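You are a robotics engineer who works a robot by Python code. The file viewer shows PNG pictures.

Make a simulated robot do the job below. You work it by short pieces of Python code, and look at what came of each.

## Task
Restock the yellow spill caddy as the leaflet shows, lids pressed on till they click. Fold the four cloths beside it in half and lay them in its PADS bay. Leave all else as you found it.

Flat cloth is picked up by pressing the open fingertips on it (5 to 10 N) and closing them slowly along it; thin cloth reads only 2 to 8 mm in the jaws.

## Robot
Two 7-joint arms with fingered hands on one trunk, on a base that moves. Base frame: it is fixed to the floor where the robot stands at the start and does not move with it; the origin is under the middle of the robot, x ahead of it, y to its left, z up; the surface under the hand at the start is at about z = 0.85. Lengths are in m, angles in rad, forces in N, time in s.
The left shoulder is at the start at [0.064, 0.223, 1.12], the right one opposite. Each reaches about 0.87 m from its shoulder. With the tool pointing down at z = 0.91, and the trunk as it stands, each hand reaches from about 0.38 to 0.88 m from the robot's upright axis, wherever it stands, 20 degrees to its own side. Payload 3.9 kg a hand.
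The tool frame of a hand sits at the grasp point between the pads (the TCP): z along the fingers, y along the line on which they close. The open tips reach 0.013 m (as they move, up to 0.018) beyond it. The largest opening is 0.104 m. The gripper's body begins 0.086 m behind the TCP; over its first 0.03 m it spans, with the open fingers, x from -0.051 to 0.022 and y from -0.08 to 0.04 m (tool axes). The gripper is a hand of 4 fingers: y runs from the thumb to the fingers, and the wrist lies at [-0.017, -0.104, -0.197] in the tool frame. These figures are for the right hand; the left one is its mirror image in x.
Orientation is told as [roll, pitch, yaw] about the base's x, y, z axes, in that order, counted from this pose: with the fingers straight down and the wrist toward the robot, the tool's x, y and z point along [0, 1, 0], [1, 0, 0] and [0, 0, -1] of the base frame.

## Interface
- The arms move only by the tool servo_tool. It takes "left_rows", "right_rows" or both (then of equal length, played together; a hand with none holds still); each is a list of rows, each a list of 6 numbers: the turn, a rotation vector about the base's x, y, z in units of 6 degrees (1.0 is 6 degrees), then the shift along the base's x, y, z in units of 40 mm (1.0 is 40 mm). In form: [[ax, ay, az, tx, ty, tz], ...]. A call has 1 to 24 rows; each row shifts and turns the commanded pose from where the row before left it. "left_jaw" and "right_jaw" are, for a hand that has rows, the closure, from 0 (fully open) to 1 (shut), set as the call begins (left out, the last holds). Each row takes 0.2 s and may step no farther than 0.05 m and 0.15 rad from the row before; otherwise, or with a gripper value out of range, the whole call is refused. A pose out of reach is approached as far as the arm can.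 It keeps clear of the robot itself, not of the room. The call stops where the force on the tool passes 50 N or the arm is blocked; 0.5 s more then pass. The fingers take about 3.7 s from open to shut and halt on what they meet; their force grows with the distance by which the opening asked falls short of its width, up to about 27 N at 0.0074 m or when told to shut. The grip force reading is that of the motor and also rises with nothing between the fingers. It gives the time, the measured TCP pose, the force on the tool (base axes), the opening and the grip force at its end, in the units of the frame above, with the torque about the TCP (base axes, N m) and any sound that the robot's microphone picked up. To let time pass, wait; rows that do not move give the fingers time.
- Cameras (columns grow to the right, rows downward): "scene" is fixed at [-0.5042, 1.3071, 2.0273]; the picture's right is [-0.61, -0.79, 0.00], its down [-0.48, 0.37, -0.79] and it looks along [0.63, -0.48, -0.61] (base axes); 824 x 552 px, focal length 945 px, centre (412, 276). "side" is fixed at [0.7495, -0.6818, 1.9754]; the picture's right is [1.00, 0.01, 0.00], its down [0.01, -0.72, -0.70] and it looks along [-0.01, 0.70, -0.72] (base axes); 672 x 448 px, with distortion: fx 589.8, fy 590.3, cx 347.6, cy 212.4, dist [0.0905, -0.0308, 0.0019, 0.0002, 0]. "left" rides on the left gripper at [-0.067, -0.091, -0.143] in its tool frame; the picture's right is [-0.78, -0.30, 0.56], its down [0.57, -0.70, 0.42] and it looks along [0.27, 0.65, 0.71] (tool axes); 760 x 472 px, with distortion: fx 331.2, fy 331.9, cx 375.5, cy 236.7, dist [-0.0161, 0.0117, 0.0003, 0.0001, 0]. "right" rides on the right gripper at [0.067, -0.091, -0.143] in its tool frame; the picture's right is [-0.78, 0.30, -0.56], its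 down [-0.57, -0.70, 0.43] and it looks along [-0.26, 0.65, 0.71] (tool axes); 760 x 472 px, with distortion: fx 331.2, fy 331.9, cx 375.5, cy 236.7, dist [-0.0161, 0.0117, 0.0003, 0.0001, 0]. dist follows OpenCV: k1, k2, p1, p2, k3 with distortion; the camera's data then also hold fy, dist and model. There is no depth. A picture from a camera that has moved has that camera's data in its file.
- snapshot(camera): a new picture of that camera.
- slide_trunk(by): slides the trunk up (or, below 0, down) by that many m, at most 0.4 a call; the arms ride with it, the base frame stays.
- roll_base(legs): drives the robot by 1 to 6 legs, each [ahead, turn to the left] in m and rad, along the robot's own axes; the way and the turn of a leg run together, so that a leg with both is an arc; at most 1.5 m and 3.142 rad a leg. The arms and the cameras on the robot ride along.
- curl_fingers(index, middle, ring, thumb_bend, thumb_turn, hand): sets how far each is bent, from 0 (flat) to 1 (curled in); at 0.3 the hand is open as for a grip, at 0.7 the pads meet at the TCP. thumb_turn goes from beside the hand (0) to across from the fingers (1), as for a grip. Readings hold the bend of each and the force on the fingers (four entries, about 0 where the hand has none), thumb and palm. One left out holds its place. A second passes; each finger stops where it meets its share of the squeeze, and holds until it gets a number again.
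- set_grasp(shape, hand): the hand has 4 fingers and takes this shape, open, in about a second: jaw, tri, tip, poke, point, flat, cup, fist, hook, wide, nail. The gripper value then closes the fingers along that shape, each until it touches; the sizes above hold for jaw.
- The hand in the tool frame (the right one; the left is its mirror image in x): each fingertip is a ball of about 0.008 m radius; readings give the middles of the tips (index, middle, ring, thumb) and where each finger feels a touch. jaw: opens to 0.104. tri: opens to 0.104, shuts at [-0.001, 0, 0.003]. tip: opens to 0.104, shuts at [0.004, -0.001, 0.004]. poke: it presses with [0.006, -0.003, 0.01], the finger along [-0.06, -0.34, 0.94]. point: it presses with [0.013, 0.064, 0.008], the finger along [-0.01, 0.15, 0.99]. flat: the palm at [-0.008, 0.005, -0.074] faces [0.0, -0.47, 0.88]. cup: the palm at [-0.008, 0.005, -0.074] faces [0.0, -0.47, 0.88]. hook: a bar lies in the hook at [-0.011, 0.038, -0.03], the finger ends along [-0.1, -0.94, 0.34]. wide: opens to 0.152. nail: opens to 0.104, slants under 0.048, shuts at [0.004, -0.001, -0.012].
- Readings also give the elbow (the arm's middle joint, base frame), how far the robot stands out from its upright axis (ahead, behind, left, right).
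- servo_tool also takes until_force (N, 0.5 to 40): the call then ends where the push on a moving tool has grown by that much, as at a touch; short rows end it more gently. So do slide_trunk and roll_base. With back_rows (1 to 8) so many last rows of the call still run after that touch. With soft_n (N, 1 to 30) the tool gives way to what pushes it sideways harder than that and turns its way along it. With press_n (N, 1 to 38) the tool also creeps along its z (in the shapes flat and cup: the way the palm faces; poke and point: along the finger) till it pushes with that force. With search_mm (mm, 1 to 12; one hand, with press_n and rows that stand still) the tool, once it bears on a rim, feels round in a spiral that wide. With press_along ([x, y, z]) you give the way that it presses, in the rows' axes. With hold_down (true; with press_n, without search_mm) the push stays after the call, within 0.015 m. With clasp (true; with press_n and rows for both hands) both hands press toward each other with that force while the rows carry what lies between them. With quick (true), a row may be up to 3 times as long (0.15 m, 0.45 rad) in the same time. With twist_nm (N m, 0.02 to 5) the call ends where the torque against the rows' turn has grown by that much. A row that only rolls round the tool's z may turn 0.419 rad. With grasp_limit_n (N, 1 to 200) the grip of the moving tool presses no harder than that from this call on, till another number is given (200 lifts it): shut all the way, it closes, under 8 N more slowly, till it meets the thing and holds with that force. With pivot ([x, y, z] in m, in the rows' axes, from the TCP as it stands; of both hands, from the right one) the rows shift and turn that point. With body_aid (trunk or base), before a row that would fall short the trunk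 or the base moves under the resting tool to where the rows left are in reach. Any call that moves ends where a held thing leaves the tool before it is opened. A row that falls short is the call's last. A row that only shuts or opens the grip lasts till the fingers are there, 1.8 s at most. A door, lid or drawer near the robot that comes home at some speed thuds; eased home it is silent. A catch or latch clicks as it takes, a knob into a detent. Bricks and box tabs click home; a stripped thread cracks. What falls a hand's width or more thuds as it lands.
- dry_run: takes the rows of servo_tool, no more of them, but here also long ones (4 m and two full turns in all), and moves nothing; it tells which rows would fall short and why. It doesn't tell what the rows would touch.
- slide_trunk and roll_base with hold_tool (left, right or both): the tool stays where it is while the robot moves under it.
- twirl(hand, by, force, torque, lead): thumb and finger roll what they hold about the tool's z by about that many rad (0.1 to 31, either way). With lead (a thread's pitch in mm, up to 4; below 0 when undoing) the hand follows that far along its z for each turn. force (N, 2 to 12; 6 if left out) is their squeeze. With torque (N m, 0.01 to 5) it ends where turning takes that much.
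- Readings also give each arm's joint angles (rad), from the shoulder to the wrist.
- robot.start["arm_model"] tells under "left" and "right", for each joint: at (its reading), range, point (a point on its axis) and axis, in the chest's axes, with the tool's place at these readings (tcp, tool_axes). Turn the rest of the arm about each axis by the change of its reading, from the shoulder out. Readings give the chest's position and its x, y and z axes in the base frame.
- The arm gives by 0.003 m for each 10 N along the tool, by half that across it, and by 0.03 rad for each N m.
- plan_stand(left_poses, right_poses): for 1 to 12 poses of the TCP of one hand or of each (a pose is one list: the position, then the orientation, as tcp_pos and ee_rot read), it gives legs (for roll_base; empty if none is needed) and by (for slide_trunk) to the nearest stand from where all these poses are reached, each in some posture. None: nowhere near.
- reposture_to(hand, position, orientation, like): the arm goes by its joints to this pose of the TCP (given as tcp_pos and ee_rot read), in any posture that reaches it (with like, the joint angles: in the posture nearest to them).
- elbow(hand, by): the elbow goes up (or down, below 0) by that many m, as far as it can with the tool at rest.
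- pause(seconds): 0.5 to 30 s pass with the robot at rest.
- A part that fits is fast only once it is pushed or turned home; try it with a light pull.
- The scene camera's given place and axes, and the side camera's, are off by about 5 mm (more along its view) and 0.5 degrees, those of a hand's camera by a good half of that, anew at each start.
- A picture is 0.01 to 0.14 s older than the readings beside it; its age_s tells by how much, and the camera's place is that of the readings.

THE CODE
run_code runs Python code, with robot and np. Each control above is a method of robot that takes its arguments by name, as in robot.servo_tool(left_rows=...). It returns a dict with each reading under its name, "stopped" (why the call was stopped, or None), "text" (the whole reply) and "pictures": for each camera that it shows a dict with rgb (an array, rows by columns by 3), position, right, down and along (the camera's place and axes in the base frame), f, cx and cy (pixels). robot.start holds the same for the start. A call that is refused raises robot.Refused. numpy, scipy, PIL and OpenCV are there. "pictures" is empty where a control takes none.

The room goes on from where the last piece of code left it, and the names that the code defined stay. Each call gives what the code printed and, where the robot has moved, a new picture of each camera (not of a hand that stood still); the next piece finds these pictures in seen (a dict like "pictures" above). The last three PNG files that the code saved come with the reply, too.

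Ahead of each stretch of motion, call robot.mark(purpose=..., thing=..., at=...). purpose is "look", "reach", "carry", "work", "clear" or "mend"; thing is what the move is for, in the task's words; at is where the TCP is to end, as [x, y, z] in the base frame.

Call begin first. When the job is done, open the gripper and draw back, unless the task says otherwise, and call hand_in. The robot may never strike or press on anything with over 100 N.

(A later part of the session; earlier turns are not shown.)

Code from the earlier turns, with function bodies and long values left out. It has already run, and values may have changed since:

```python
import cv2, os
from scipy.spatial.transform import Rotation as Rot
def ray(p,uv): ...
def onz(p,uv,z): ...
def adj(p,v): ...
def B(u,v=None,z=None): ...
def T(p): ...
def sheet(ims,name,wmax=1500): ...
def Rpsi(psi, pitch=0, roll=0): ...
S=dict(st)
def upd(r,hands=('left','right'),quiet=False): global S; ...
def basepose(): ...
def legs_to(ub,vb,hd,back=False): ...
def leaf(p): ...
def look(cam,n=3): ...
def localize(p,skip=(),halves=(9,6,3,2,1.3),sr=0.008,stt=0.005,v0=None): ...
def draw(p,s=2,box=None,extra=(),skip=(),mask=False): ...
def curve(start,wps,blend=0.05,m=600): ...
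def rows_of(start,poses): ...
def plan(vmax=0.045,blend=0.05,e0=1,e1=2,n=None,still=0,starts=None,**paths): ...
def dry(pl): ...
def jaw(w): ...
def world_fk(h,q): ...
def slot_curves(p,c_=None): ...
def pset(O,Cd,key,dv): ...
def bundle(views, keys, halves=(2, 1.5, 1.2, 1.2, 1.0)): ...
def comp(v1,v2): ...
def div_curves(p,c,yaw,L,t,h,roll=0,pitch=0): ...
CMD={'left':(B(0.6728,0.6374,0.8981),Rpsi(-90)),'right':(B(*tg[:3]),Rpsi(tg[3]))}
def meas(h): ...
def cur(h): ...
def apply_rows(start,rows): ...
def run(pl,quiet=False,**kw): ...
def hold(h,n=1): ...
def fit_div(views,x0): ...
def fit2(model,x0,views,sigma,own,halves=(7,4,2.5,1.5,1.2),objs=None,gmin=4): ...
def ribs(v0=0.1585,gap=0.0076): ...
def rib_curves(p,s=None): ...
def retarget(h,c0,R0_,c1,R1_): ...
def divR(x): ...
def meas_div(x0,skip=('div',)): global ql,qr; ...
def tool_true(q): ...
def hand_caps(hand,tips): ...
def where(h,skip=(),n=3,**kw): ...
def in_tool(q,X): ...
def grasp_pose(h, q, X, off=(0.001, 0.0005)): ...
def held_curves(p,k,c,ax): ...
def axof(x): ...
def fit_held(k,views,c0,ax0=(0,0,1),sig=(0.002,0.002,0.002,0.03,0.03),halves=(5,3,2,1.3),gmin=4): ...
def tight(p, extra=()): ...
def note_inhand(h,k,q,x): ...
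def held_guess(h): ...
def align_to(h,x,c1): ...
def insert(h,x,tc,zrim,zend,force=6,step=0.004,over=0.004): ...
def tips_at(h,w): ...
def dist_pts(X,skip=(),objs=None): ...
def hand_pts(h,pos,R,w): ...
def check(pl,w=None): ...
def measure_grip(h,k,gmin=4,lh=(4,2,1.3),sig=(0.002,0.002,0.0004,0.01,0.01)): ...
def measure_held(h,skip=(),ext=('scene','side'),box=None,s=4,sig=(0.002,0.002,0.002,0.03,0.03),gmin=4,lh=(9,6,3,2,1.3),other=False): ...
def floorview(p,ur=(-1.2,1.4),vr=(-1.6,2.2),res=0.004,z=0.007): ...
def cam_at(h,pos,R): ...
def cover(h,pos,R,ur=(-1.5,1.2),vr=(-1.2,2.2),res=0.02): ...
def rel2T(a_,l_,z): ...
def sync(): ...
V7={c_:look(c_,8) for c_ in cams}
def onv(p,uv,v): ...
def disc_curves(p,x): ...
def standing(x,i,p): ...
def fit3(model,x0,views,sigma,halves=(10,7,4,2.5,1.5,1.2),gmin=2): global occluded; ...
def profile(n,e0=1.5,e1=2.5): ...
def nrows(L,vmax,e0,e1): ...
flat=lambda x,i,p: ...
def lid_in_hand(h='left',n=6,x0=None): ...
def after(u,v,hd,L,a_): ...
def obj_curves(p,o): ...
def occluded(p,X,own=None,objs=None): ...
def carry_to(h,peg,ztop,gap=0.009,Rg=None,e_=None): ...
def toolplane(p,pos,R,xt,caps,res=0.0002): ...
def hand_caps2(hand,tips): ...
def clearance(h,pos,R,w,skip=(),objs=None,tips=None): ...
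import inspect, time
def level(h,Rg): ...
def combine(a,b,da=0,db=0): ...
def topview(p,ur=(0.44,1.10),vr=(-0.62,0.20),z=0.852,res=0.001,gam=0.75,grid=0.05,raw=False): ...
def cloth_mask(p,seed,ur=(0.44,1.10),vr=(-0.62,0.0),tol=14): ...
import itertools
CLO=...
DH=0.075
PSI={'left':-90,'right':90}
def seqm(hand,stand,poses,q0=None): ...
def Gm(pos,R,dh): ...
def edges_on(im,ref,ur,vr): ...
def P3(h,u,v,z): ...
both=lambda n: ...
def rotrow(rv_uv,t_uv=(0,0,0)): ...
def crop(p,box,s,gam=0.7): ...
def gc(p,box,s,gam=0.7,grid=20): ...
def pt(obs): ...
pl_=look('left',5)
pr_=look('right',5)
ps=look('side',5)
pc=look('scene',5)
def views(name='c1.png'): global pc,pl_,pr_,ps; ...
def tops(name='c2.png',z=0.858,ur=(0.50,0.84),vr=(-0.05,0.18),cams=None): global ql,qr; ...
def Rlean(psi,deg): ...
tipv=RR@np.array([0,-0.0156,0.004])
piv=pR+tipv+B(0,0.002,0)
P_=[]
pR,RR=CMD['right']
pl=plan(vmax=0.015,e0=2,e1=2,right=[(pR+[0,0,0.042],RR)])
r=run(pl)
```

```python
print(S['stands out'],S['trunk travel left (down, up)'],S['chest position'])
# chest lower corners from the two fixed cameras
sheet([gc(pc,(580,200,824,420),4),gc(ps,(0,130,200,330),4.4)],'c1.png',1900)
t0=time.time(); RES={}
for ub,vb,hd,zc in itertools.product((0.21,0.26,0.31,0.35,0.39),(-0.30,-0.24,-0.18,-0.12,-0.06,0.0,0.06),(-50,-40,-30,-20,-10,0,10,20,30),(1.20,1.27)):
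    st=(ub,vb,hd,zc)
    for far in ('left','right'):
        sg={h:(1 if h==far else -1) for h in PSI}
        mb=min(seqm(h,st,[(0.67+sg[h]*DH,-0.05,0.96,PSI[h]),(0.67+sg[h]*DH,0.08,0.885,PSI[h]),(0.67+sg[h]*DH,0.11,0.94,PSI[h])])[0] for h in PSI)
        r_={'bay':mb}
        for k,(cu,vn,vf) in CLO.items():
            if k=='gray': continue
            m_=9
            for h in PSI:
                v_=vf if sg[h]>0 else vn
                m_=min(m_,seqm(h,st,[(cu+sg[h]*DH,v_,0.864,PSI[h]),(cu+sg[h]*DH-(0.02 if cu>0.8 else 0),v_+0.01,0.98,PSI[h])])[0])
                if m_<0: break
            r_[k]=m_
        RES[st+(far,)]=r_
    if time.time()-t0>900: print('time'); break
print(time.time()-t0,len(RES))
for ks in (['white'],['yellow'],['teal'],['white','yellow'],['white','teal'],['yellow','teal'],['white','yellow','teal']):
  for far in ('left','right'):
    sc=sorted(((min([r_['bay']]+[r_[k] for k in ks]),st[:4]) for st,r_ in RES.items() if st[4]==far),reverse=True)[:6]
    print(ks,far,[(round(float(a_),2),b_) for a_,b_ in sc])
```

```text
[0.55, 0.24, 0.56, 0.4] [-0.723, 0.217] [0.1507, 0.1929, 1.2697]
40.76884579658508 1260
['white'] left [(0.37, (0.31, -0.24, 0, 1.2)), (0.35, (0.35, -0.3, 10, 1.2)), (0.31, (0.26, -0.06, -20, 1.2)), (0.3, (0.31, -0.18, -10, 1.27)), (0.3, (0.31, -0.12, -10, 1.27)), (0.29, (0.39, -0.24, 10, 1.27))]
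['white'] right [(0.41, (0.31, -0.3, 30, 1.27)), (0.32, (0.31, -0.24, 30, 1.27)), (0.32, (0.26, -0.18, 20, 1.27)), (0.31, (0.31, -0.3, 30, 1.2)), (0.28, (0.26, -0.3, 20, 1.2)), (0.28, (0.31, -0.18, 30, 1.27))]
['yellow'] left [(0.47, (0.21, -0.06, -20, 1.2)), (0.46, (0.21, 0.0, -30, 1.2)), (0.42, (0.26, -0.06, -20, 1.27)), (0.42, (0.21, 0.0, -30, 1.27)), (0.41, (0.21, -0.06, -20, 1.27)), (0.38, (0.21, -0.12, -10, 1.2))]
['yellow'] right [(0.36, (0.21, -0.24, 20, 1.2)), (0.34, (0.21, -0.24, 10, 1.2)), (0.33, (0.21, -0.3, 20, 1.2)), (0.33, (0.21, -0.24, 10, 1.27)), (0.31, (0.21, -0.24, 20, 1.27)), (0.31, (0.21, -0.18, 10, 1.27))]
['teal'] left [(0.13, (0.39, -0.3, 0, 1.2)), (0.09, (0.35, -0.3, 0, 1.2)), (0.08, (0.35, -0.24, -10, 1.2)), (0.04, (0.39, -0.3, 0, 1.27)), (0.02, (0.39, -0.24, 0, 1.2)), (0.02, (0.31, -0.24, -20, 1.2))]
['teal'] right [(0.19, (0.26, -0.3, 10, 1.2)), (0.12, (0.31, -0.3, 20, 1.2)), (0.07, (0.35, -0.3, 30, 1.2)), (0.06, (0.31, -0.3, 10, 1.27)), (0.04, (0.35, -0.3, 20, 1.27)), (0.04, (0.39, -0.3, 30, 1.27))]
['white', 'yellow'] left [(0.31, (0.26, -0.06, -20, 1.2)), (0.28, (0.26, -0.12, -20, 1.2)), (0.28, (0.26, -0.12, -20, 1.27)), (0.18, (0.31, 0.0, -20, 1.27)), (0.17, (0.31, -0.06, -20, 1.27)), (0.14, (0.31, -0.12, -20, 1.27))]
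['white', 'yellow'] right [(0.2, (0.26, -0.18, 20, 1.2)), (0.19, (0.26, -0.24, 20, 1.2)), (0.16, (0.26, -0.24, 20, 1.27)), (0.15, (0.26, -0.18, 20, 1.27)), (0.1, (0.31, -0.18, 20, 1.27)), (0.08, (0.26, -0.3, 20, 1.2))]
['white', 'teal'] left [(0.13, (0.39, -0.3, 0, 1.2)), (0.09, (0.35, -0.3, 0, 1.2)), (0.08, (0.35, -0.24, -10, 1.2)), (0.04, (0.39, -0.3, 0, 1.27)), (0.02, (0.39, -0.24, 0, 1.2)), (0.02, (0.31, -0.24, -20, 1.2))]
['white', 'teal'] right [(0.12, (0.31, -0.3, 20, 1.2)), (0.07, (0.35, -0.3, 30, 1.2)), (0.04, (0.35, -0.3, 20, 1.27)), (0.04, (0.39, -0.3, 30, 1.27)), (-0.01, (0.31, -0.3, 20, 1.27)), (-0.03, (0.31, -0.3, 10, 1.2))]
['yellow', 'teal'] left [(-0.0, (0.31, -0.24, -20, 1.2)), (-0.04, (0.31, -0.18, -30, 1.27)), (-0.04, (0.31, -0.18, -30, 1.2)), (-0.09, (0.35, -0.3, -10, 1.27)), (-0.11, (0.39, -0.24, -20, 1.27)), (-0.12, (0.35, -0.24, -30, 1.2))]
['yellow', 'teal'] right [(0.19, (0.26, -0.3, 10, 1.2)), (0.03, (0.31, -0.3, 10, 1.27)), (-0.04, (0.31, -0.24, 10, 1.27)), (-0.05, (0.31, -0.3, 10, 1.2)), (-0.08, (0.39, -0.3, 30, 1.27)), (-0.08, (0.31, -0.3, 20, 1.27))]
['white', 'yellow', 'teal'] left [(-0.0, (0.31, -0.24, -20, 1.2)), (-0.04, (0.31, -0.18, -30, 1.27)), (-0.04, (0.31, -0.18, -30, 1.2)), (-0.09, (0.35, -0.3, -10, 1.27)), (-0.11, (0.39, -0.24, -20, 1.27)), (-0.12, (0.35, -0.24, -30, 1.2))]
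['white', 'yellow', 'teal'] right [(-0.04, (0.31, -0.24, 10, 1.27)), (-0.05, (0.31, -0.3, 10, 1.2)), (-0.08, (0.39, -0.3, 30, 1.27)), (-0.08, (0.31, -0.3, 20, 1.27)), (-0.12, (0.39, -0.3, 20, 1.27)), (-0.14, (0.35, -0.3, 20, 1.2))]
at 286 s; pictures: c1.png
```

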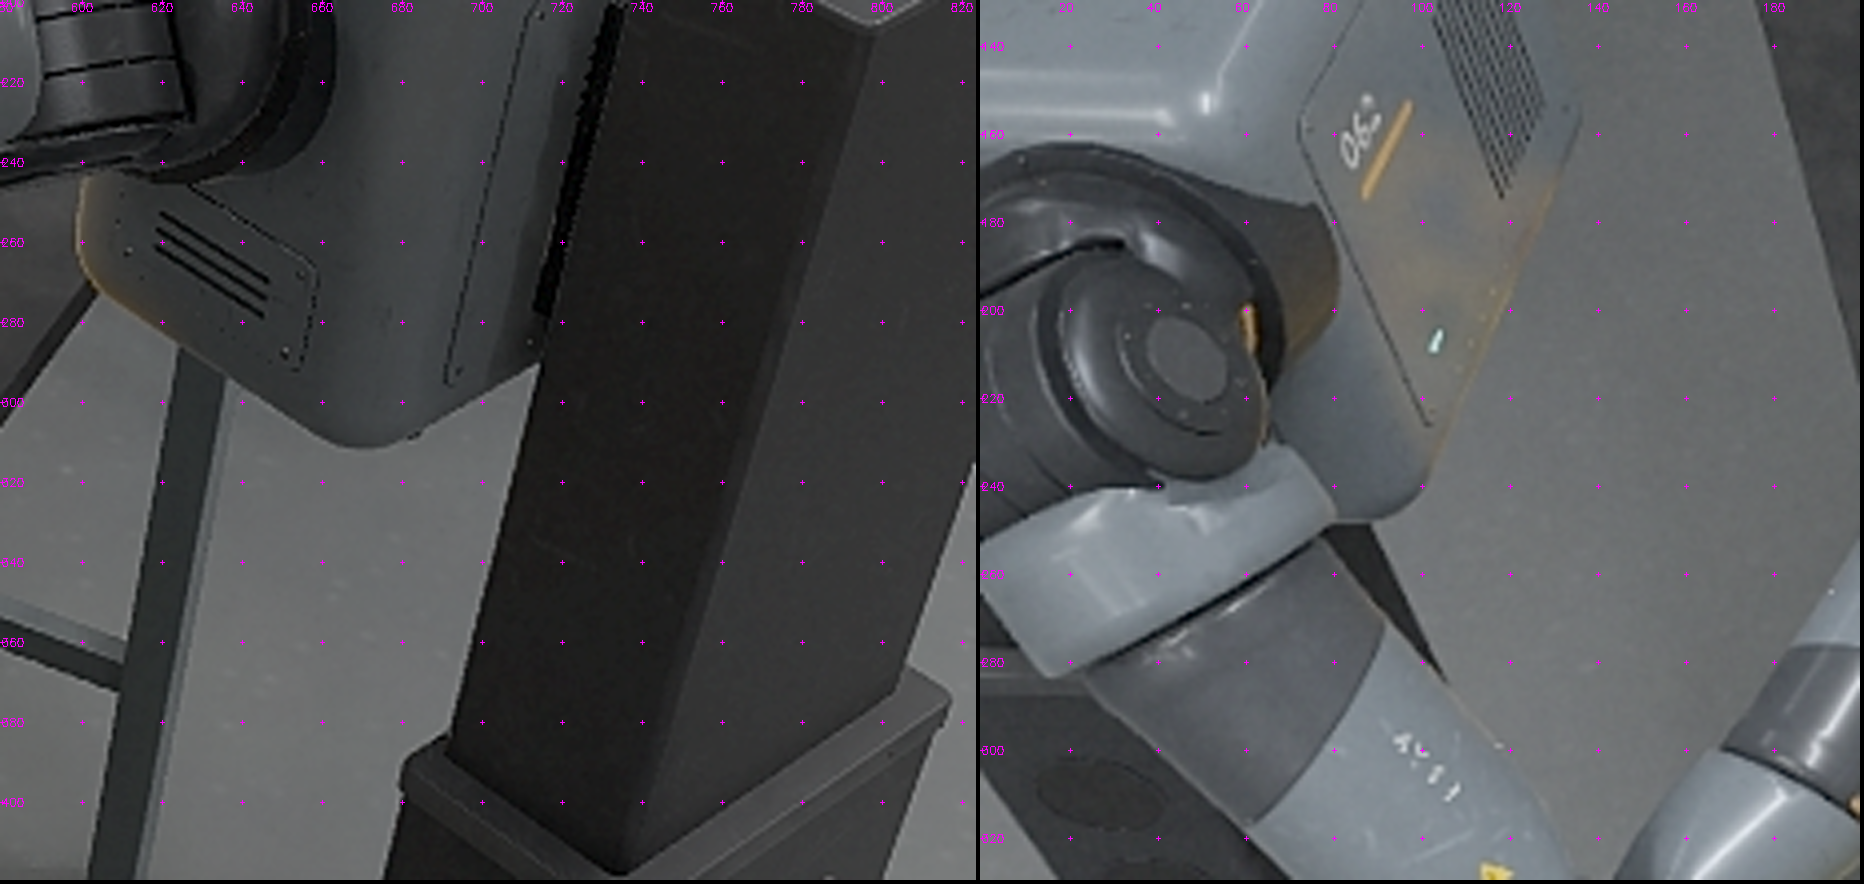

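```python
sg={'left':1,'right':-1}
def m_bay(st): return min(seqm(h,st,[(0.67+sg[h]*DH,-0.05,0.96,PSI[h]),(0.67+sg[h]*DH,0.08,0.885,PSI[h]),(0.67+sg[h]*DH,0.11,0.94,PSI[h])])[0] for h in PSI)
def m_pick(st,k):
    cu,vn,vf=CLO[k]; return min(seqm(h,st,[(cu+sg[h]*DH,vf if sg[h]>0 else vn,0.864,PSI[h]),(cu+sg[h]*DH-(0.02 if cu>0.8 else 0),(vf if sg[h]>0 else vn)+0.01,0.98,PSI[h])])[0] for h in PSI)
out=[]
for ub_,vb_,hd_,zc_ in itertools.product((0.25,0.265,0.28,0.295),(0.03,0.0,-0.03,-0.06,-0.09,-0.12),(-15,-20,-25,-30),(1.21,1.27)):
    st=(ub_,vb_,hd_,zc_); a_=[m_bay(st),m_pick(st,'white'),m_pick(st,'yellow')]
    if min(a_)<0.1: continue
    t_=[m_pick((ub_+s_*np.cos(np.radians(hd_)),vb_+s_*np.sin(np.radians(hd_)),hd_,zc_),'teal') for s_ in (0.08,0.12,0.16)]
    out.append((round(float(min(a_)),2),st,np.round(a_,2).tolist(),np.round(t_,2).tolist()))
for o in sorted(out,reverse=True)[:25]: print(o)
```

```text
(0.35, (0.25, -0.12, -20, 1.21), [0.35, 0.43, 0.35], [-1.0, 0.45, 0.53])
(0.33, (0.25, -0.09, -20, 1.21), [0.35, 0.33, 0.45], [-1.0, 0.04, 0.52])
(0.32, (0.28, -0.06, -20, 1.27), [0.32, 0.35, 0.45], [-1.0, -1.0, 0.46])
(0.32, (0.265, -0.12, -20, 1.27), [0.32, 0.37, 0.34], [-1.0, 0.35, 0.53])
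(0.32, (0.25, -0.03, -25, 1.21), [0.32, 0.32, 0.49], [-1.0, -1.0, 0.49])
(0.3, (0.265, -0.06, -20, 1.21), [0.3, 0.42, 0.48], [-1.0, -1.0, 0.5])
(0.29, (0.295, -0.03, -20, 1.27), [0.29, 0.41, 0.38], [-1.0, -1.0, 0.33])
(0.29, (0.28, -0.09, -20, 1.27), [0.29, 0.47, 0.38], [-1.0, 0.21, 0.52])
(0.29, (0.25, -0.06, -25, 1.21), [0.29, 0.31, 0.52], [-1.0, 0.21, 0.52])
(0.28, (0.28, -0.09, -15, 1.21), [0.28, 0.48, 0.28], [-1.0, -1.0, 0.48])
(0.28, (0.28, -0.12, -20, 1.27), [0.28, 0.48, 0.28], [-1.0, 0.5, 0.53])
(0.27, (0.28, 0.0, -25, 1.27), [0.27, 0.32, 0.38], [-1.0, -1.0, 0.19])
(0.27, (0.28, -0.03, -25, 1.27), [0.27, 0.47, 0.46], [-1.0, -1.0, 0.5])
(0.27, (0.265, -0.09, -20, 1.21), [0.27, 0.52, 0.39], [-1.0, 0.36, 0.52])
(0.27, (0.265, -0.12, -20, 1.21), [0.27, 0.49, 0.29], [-1.0, 0.52, 0.53])
(0.26, (0.295, -0.06, -15, 1.27), [0.28, 0.26, 0.37], [-1.0, -1.0, 0.22])
(0.26, (0.295, -0.09, -15, 1.27), [0.3, 0.41, 0.26], [-1.0, -1.0, 0.44])
(0.26, (0.28, -0.03, -20, 1.21), [0.26, 0.48, 0.43], [-1.0, -1.0, 0.45])
(0.26, (0.265, -0.03, -20, 1.21), [0.33, 0.26, 0.43], [-1.0, -1.0, 0.31])
(0.26, (0.25, -0.09, -25, 1.21), [0.27, 0.26, 0.52], [-1.0, 0.5, 0.53])
(0.24, (0.295, -0.06, -20, 1.27), [0.24, 0.53, 0.44], [-1.0, -1.0, 0.48])
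(0.24, (0.265, 0.0, -25, 1.21), [0.24, 0.4, 0.44], [-1.0, -1.0, 0.37])
(0.24, (0.265, -0.03, -25, 1.21), [0.24, 0.49, 0.49], [-1.0, -1.0, 0.52])
(0.24, (0.265, -0.09, -15, 1.21), [0.36, 0.24, 0.33], [-1.0, -1.0, 0.46])
(0.23, (0.28, -0.06, -25, 1.27), [0.23, 0.44, 0.5], [-1.0, 0.29, 0.53])
at 286 s; pictures: none, as the robot has not moved
```

```python
SB=(0.278,-0.06,-21.5); ub,vb,hd0,zc=basepose()
def pre(pos,R,st):
    # pose at the present stand that becomes (pos,R) once the base stands at st
    ub,vb,hd0,zc=basepose(); Rz=Rot.from_euler('z',np.radians(hd0-st[2])).as_matrix()
    return B(ub,vb,0)+Rz@(np.array(pos)-B(st[0],st[1],0)),Rz@R
WL=pre(P3('left',0.696,-0.455,0.94),Rpsi(-90),SB); WR=pre(P3('right',0.546,-0.448,0.94),Rpsi(90),SB)
pR,RR=CMD['right']; pL,RL=CMD['left']
plR=plan(e0=2,right=[(pR+B(-0.005,-0.02,0.06),RR,0.04),WR]); n_=len(plR['right_rows'])
plL=plan(e0=2,n=n_+1,left=[(B(0.70,-0.05,0.97),RL,0.05),WL])
pl=combine(plL,plR); check(pl,{'left':0.06,'right':0.08}); d=robot.dry_run(**pl); print(d['text'][:200]); print(legs_to(*SB))
if 'every row is in reach' in d['text']:
    robot.mark(purpose='reach',thing='yellow cloth',at=list(map(float,B(0.621,-0.452,0.865))))
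    r=run(pl,left_jaw=jaw(0.08),right_jaw=jaw(0.08),grasp_limit_n=10)
    if not r.get('stopped'):
        r=robot.roll_base(legs=legs_to(*SB)); upd(r,['left','right']); sync(); print(basepose(),S['right_shape'],S['right_fingertips'],S['left_fingertips'])
```

```text
left 56 66 74 72 66 64 80 107 139 173 195 207
   right 1:wall 20:wall 48 49 43 59 88 122 158 183 196 196
   hh 85 80 78 81 83 85 86 88 89 80 68 57
every row is in reach
left fingertips at the last pose, as now bent (base frame): [[0.683, -0.052, 0.936], [0.701, -0.045, 0.936], [0.71, -0.016, 0.994], [0.678, -0.014, 0.937]]
right fingertips at th
[[0.0, -0.821830139915086], [0.1955594427362973, 0.0], [0.0, 0.8278675058991309]]
left t289.3 uvz [ 0.6279 -0.2719  0.9402] rpy [  0.4   0.2 -90.6] F [-0.1 -0.2  0.2] M [ 0.03 -0.01 -0.01] w 0.0801 g 0.0 [0.1, 0.0, 0.0, 0.0, 0.1, 0.0] q [ 1.21  0.24 -1.33  1.39  1.07 -0.82  0.24] el [0.62 0.18 1.18]
right t289.3 uvz [ 0.4746 -0.2666  0.94  ] rpy [-0.1 -0.3 89.5] F [-0.2  0.1 -0.5] M [ 0.04  0.01 -0.01] w 0.0807 g 0.1 [0.0, 0.0, 0.0, 0.1, 0.1, 0.0] q [ 0.09  1.14 -0.21  2.09  1.78 -1.53 -1.34] el [ 0.14 -0.36  1.15]
  | left joints allow a turn about the tool's z of: [0.873, -1.222]
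  | right joints allow a turn about the tool's z of: [1.571, -1.396]
left t295.4 uvz [ 0.7003 -0.452   0.9397] rpy [  0.1   0.2 -90.2] F [-0.6 -0.3  0.3] M [ 0.05 -0.08  0.01] w 0.0801 g 0.1 [0.0, 0.0, 0.0, 0.1, 0.1, 0.0] q [ 1.21  0.24 -1.33  1.39  1.08 -0.82  0.23] el [0.69 0.   1.18]
right t295.4 uvz [ 0.5465 -0.4468  0.94  ] rpy [-0.1 -0.3 89.9] F [-0.  -0.1 -0.5] M [0.04 0.02 0.  ] w 0.0807 g 0.1 [0.0, 0.0, 0.1, 0.0, 0.0, 0.1] q [ 0.09  1.14 -0.21  2.09  1.78 -1.53 -1.34] el [ 0.21 -0.55  1.15]
(np.float64(0.27991190484917816), np.float64(-0.0530676504445471), np.float64(-21.845915590261647), 1.2691) tri [[0.0105, 0.0479, 0.0042], [-0.0113, 0.0471, 0.0034], [-0.0301, -0.0075, -0.0543], [-0.0005, -0.0493, 0.0031]] [[-0.0105, 0.0479, 0.0041], [0.011, 0.0478, 0.0044], [0.0304, -0.0069, -0.0541], [0.0003, -0.0486, 0.003]]
at 295 s; pictures: scene, right, left, side
```

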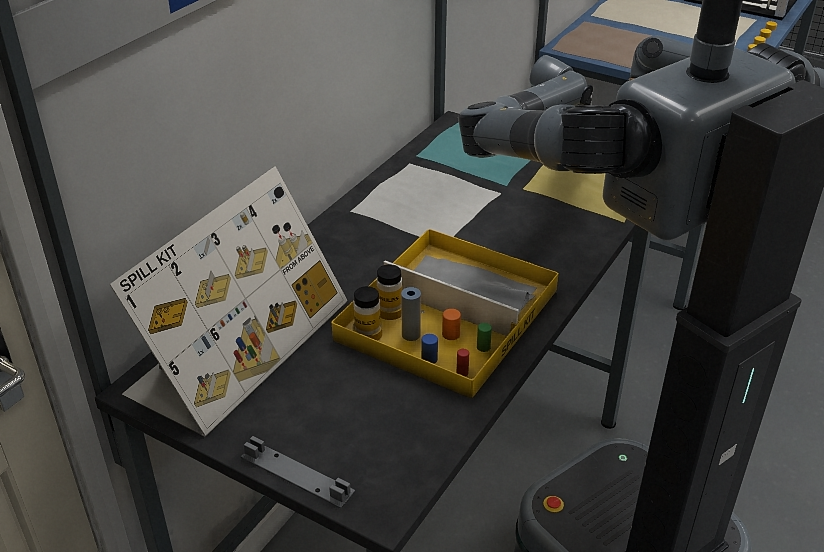

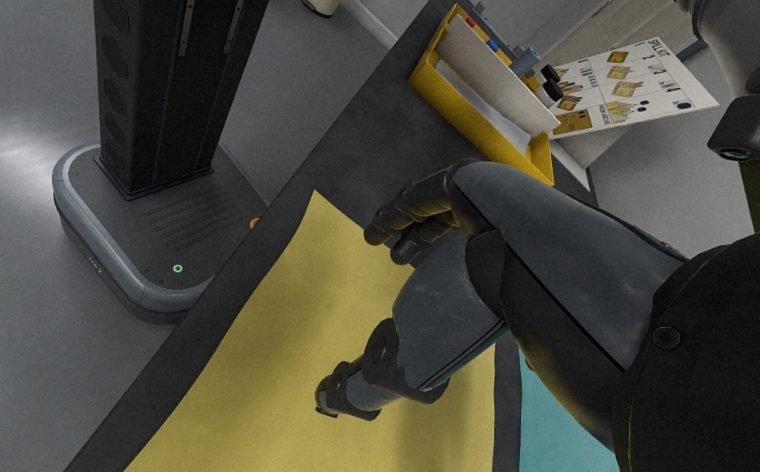

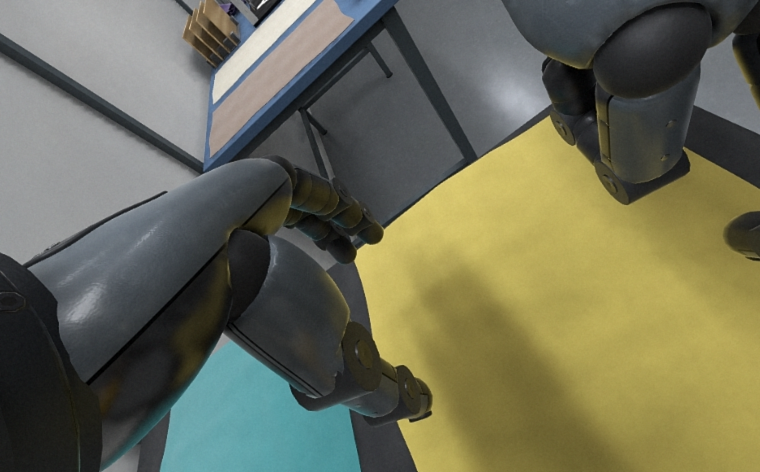

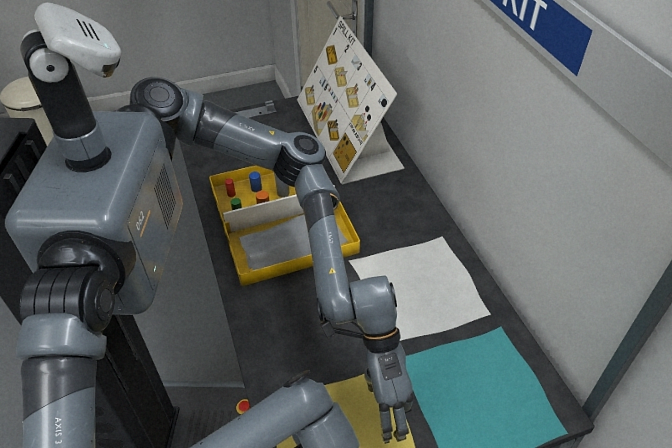

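```python
def align_view(ur,vr,refs=('scene',)):
    global pl_,pr_
    pl_=look('left',4); pr_=look('right',4)
    ref=topview(V7[refs[0]],ur,vr,raw=True)[0]
    ims=[]
    for p_,v_ in ((pl_,np.r_[B(-0.008,0.008,0.0),0,0,0]),(pr_,np.r_[B(0.003,-0.005,-0.009),0,0,0.003])):
        im=edges_on(topview(adj(p_,v_),ur,vr),ref,ur,vr); ims.append(cv2.resize(im,None,fx=2.4,fy=2.4))
    sheet(ims,'c1.png',1900)
align_view((0.45,0.82),(-0.62,-0.27))
```

```text
at 295 s; pictures: c1.png
```

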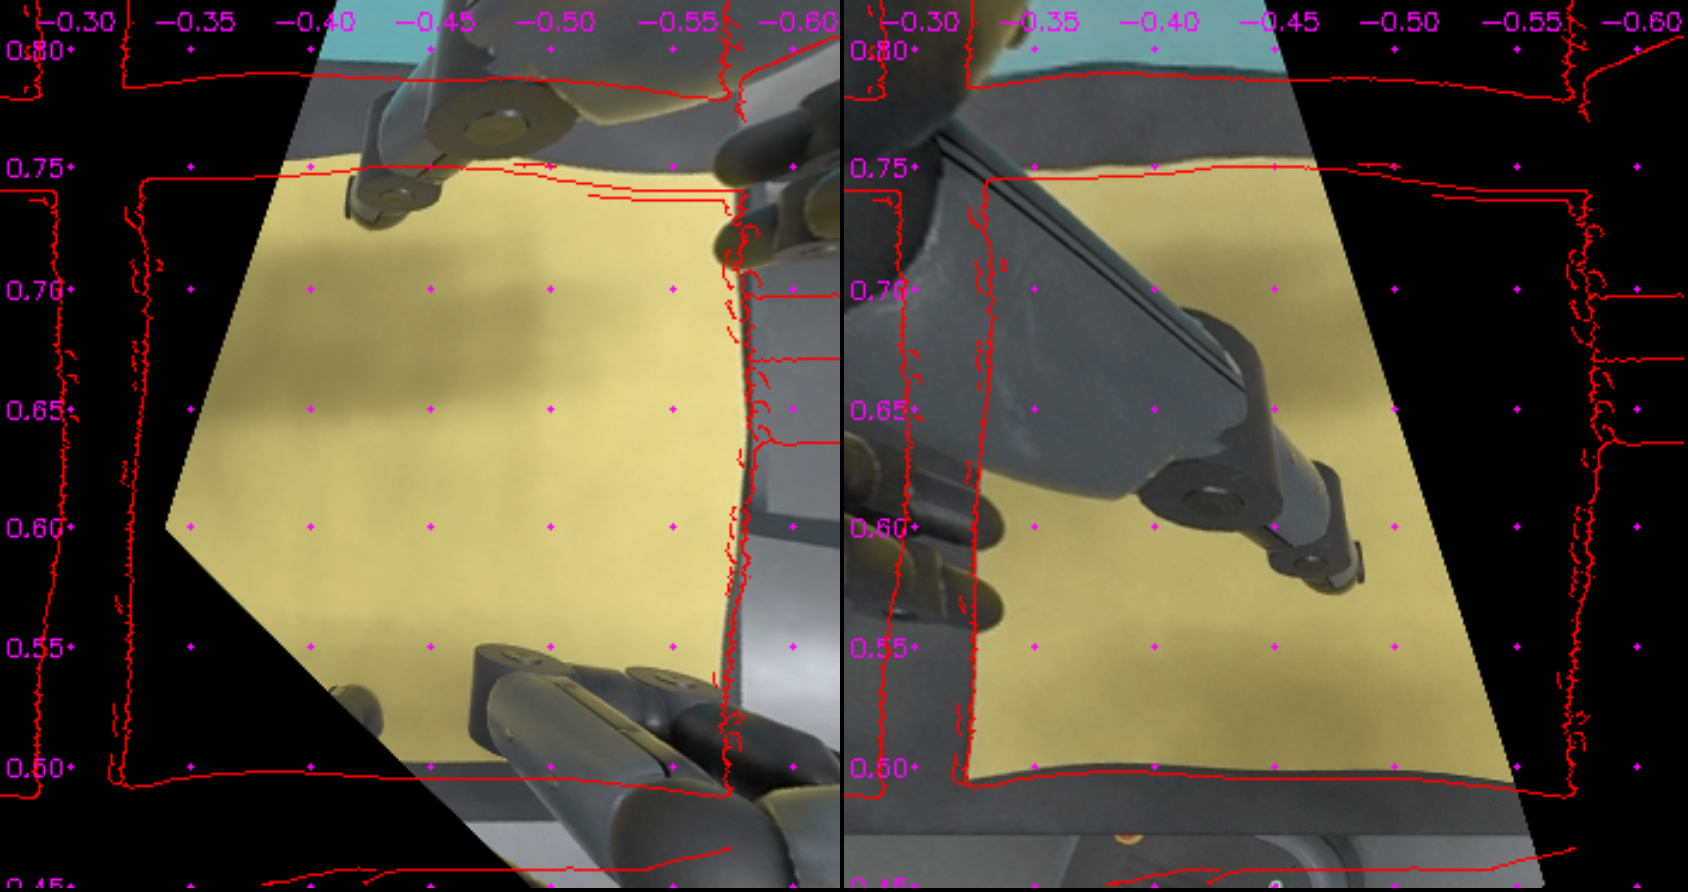

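```python
def gather(name,cu,vn,vf,w2=0.022,n2=11):
    gL=(P3('left',cu+DH,vf,0.870),Rlean(-90,0.6)); gR=(P3('right',cu-DH,vn,0.870),Rlean(90,0.2))
    pl=plan(vmax=0.025,e0=1,e1=2,left=[gL],right=[gR])
    r=run(pl)
    if r.get('stopped'): return r
    robot.mark(purpose='work',thing=name+' cloth',at=list(map(float,(gL[0]+gR[0])/2-[0,0,0.007])))
    r=run(both(6),press_n=6)
    return r
r=gather('yellow',0.621,-0.450,-0.4535)
```

```text
left t296.8 uvz [ 0.7007 -0.4508  0.8697] rpy [ -0.2   0.6 -89.9] F [-0.3 -0.4  0.2] M [ 0.07 -0.05  0.  ] w 0.0801 g 0.0 [0.0, 0.0, 0.0, 0.0, 0.1, 0.1] q [ 1.12  0.15 -1.39  1.23  1.05 -0.72  0.17] el [ 0.67 -0.01  1.15]
right t296.8 uvz [ 0.547  -0.4485  0.8698] rpy [-0.1 -0.3 89.9] F [-0.1  0.  -0.4] M [0.02 0.   0.  ] w 0.0807 g 0.1 [0.0, 0.1, 0.1, 0.0, 0.0, 0.0] q [ 0.08  1.06 -0.34  1.97  1.65 -1.46 -1.45] el [ 0.22 -0.53  1.12]
  | left joints allow a turn about the tool's z of: [0.698, -1.222]
  | right joints allow a turn about the tool's z of: [3.316, -1.396]
left t298.3 uvz [ 0.7007 -0.4509  0.8622] rpy [  0.1   0.1 -90. ] F [0.4 0.6 4.8] M [-0.17 -0.11  0.05] w 0.0795 g 0.1 [0.1, 0.0, 0.0, 0.0, 0.0, 0.1] q [ 1.11  0.14 -1.39  1.2   1.04 -0.7   0.16] el [ 0.66 -0.01  1.14]
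right t298.3 uvz [ 0.5472 -0.4484  0.8629] rpy [-0.3 -0.4 90. ] F [-0.7 -0.8  6. ] M [ 0.22 -0.07  0.06] w 0.0801 g 0.1 [0.1, 0.0, 0.1, 0.1, 0.0, 0.0] q [ 0.09  1.05 -0.35  1.95  1.64 -1.46 -1.47] el [ 0.22 -0.53  1.12]
  | left joints allow a turn about the tool's z of: [0.524, -1.222]
  | right joints allow a turn about the tool's z of: [3.142, -1.222]
  (left: aim taken from the reading; it differed by [-0.0003 -0.0004 -0.0078])
  (right: aim taken from the reading; it differed by [ 0.0002  0.0006 -0.0071])
at 298 s; pictures: scene, right, left, side
```

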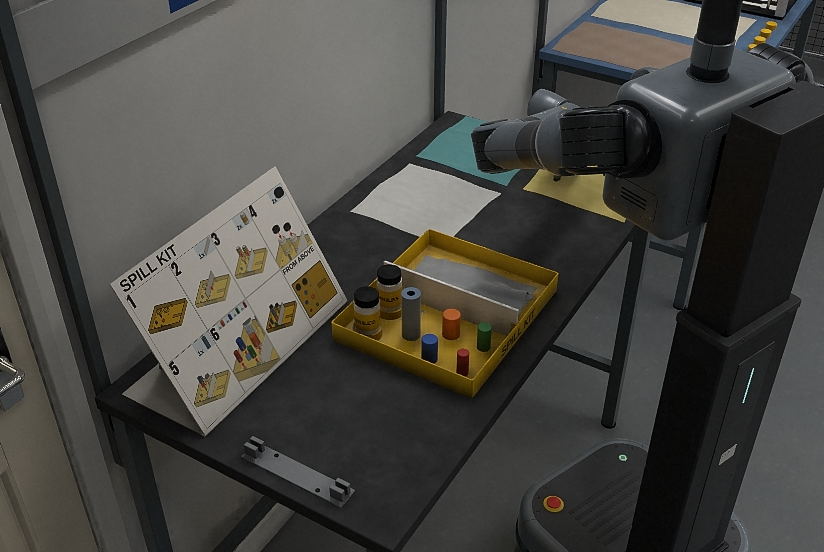

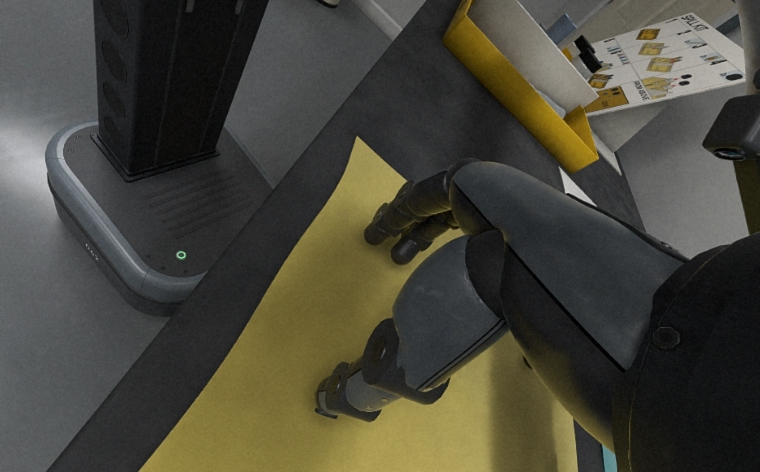

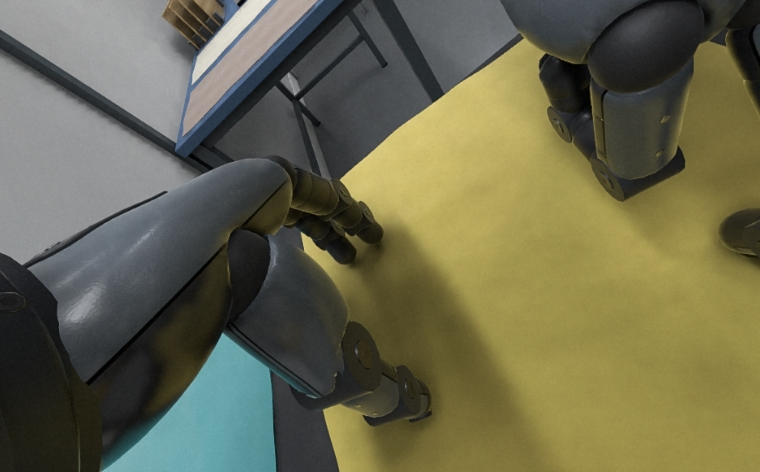

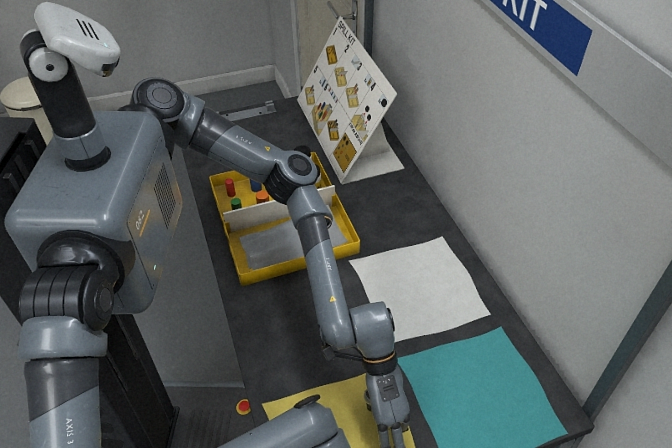

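```python
M0={'left':(0.07,0.2),'right':(0.02,-0.4)}
def balance():
    out={}
    for h in PSI:
        F=T(S[h+'_wrist_force']); M=T(S[h+'_torque']); out[h]=(M[0]-M0[h][0]-0.011*F[1])/(F[2]-M0[h][1])
    return out
pl=both(3); pl['left_rows'][0:1]=[rotrow((-0.6,0,0))]; pl['right_rows'][0:1]=[rotrow((0.3,0,0))]
r=run(pl,press_n=6); b_=balance(); print(b_)
if max(abs(v_) for v_ in b_.values())<0.036:
    r=run(both(11),press_n=6,left_jaw=jaw(0.022),right_jaw=jaw(0.022))
    print(S['left_fingertips'],S['right_fingertips'])
    pl_=look('left',4); pr_=look('right',4)
    sheet([gc(pl_,(260,100,760,472),1.8),gc(pr_,(200,150,620,472),2.1)],'c1.png',1900)
```

```text
left t299.2 uvz [ 0.7006 -0.4505  0.862 ] rpy [  0.3  -0.3 -89.9] F [0.4 0.9 7.8] M [-0.11 -0.13  0.07] w 0.0798 g 0.0 [0.0, 0.0, 0.0, 0.1, 0.0, 0.1] q [ 1.1   0.15 -1.4   1.22  1.02 -0.69  0.17] el [ 0.67 -0.01  1.14]
right t299.2 uvz [ 0.5472 -0.4487  0.8628] rpy [-0.4 -0.5 90. ] F [-0.5 -1.5  5.5] M [ 0.2  -0.07  0.04] w 0.0792 g 0.1 [0.0, 0.0, 0.0, 0.0, 0.0, 0.0] q [ 0.09  1.05 -0.35  1.95  1.65 -1.46 -1.47] el [ 0.22 -0.53  1.12]
  | left joints allow a turn about the tool's z of: [0.698, -1.222]
  | right joints allow a turn about the tool's z of: [3.316, -1.396]
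  (left: aim taken from the reading; it differed by [-0.0001  0.0004 -0.0002])
  (right: aim taken from the reading; it differed by [-0.     -0.0003 -0.0001])
{'left': np.float64(-0.025391118578105488), 'right': np.float64(0.03276201419407373)}
STOPPED: stopped in row 4 (right hand): the held thing left the tool; the commanded pose is now the measured one
left t301.6 uvz [ 0.7001 -0.4512  0.8609] rpy [  0.2  -0.4 -90.1] F [-0.  -0.4  0.3] M [ 0.05 -0.01 -0.01] w 0.0243 g 9.5 [0.0, 0.0, 0.0, 0.0, 0.0, 0.0] q [ 1.1   0.15 -1.39  1.22  1.02 -0.69  0.17] el [ 0.67 -0.01  1.14]
right t301.6 uvz [ 0.5478 -0.4483  0.8631] rpy [ 0.  -0.7 89.9] F [-0.2  0.9  0.9] M [ 0.07  0.03 -0.02] w 0.0183 g 9.7 [0.0, 0.0, 0.0, 0.0, 0.0, 0.0] q [ 0.09  1.05 -0.35  1.95  1.65 -1.46 -1.46] el [ 0.22 -0.53  1.12]
  | left joints allow a turn about the tool's z of: [0.698, -1.222]
  | right joints allow a turn about the tool's z of: [3.316, -1.396]
  | stopped in row 4 (right hand): the held thing left the tool; the commanded pose is now the measured one
  (left: aim taken from the reading; it differed by [-0.0005 -0.0007 -0.0011])
  (right: aim taken from the reading; it differed by [0.0006 0.0004 0.0003])
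[[-0.0079, 0.0096, 0.002], [0.011, 0.0232, 0.003], [0.0301, -0.0048, -0.064], [-0.0008, -0.0104, -0.0002]] [[0.0078, 0.0187, 0.0033], [-0.0108, 0.0099, 0.0021], [-0.03, -0.0066, -0.0575], [0.0012, -0.0112, 0.0012]]
at 302 s; pictures: scene, right, left, side, c1.png
```

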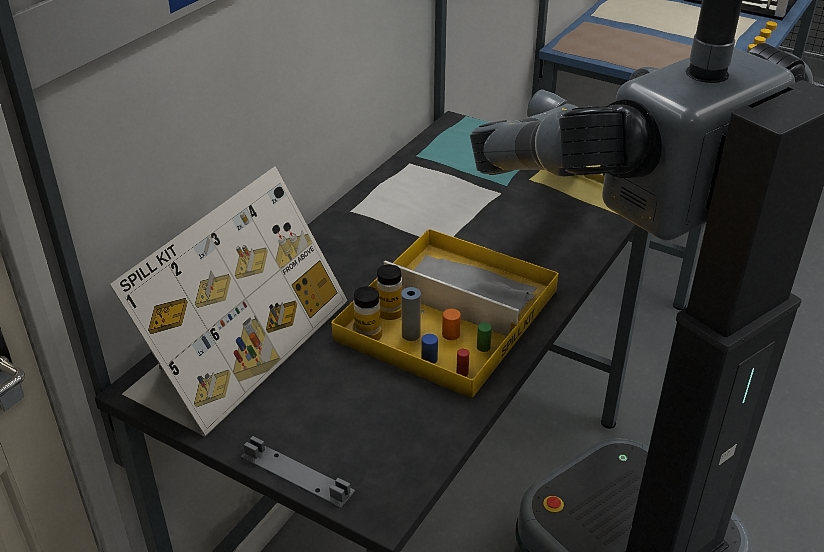

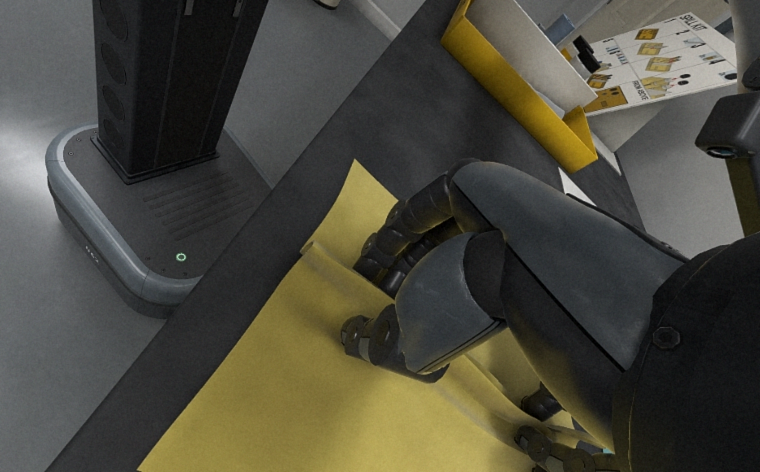

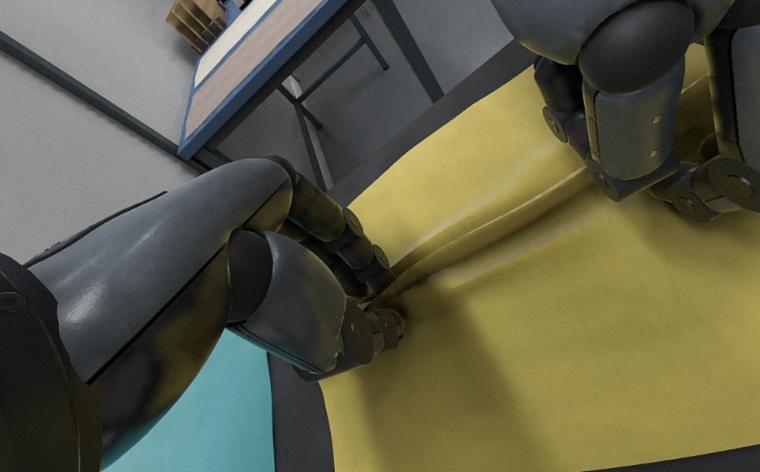

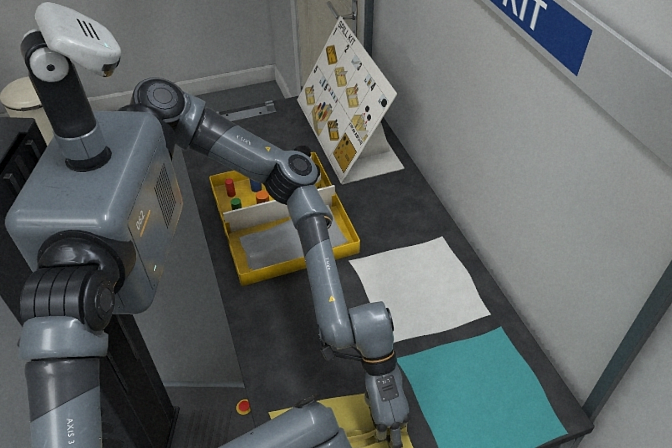

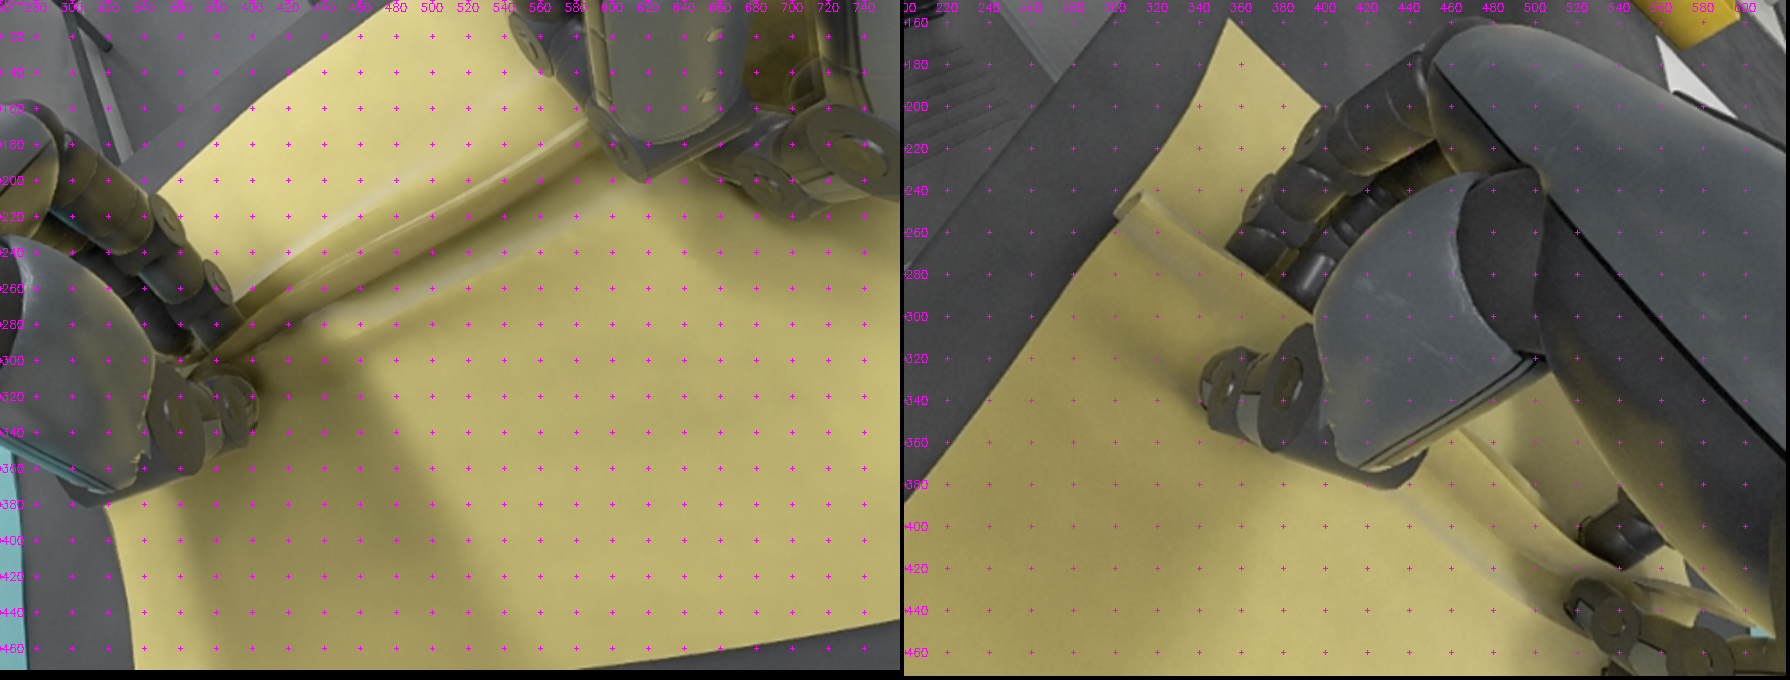

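```python
qr=adj(pr_,np.r_[B(0.003,-0.005,-0.009),B(-0.001,0,0.004)]); ql=adj(pl_,np.r_[B(-0.008,0.008,0.0),B(-0.004,-0.002,0)])
def onu(p,uv,u):
    d=T(ray(p,uv)); o=T(p['position']); return o+d*(u-o[0])/d[0]
def onv(p,uv,v):
    d=T(ray(p,uv)); o=T(p['position']); return o+d*(v-o[1])/d[1]
print('corner +v',T(onz(qr,(353.5,158),0.852)),'corner -v',T(onz(qr,(137,469),0.852)))
for uv in [(313,241),(299,251),(302,256)]: print(uv,[onu(qr,uv,u_).round(3).tolist() for u_ in (0.495,0.50,0.505)],onv(qr,uv,-0.45).round(3))
for uv in [(360,276),(392,300),(480,365),(520,410)]: print('R',uv,onv(qr,uv,-0.45).round(3))
for uv in [(585,170),(500,218),(420,268),(380,298)]: print('L',uv,onv(ql,uv,-0.452).round(3))
sheet([gc(pl_,(300,150,620,350),5.5,grid=10)],'c1.png',1900)
sheet([gc(pr_,(280,220,420,370),6,grid=10),gc(pr_,(440,340,620,472),5.5,grid=10)],'c2.png',1900)
```

```text
corner +v [ 0.5024 -0.3423  0.852 ] corner -v [ 0.4935 -0.5447  0.852 ]
(313, 241) [[0.495, -0.478, 0.924], [0.5, -0.456, 0.894], [0.505, -0.434, 0.864]] [ 0.501 -0.45   0.885]
(299, 251) [[0.495, -0.474, 0.909], [0.5, -0.45, 0.873], [0.505, -0.427, 0.837]] [ 0.5   -0.45   0.872]
(302, 256) [[0.495, -0.482, 0.92], [0.5, -0.462, 0.888], [0.505, -0.441, 0.857]] [ 0.503 -0.45   0.87 ]
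R (360, 276) [ 0.53  -0.45   0.884]
R (392, 300) [ 0.552 -0.45   0.882]
R (480, 365) [ 0.622 -0.45   0.878]
R (520, 410) [ 0.68 -0.45  0.86]
L (585, 170) [ 0.578 -0.452  0.863]
L (500, 218) [ 0.619 -0.452  0.869]
L (420, 268) [ 0.663 -0.452  0.871]
L (380, 298) [ 0.689 -0.452  0.869]
at 302 s; pictures: c1.png, c2.png
```

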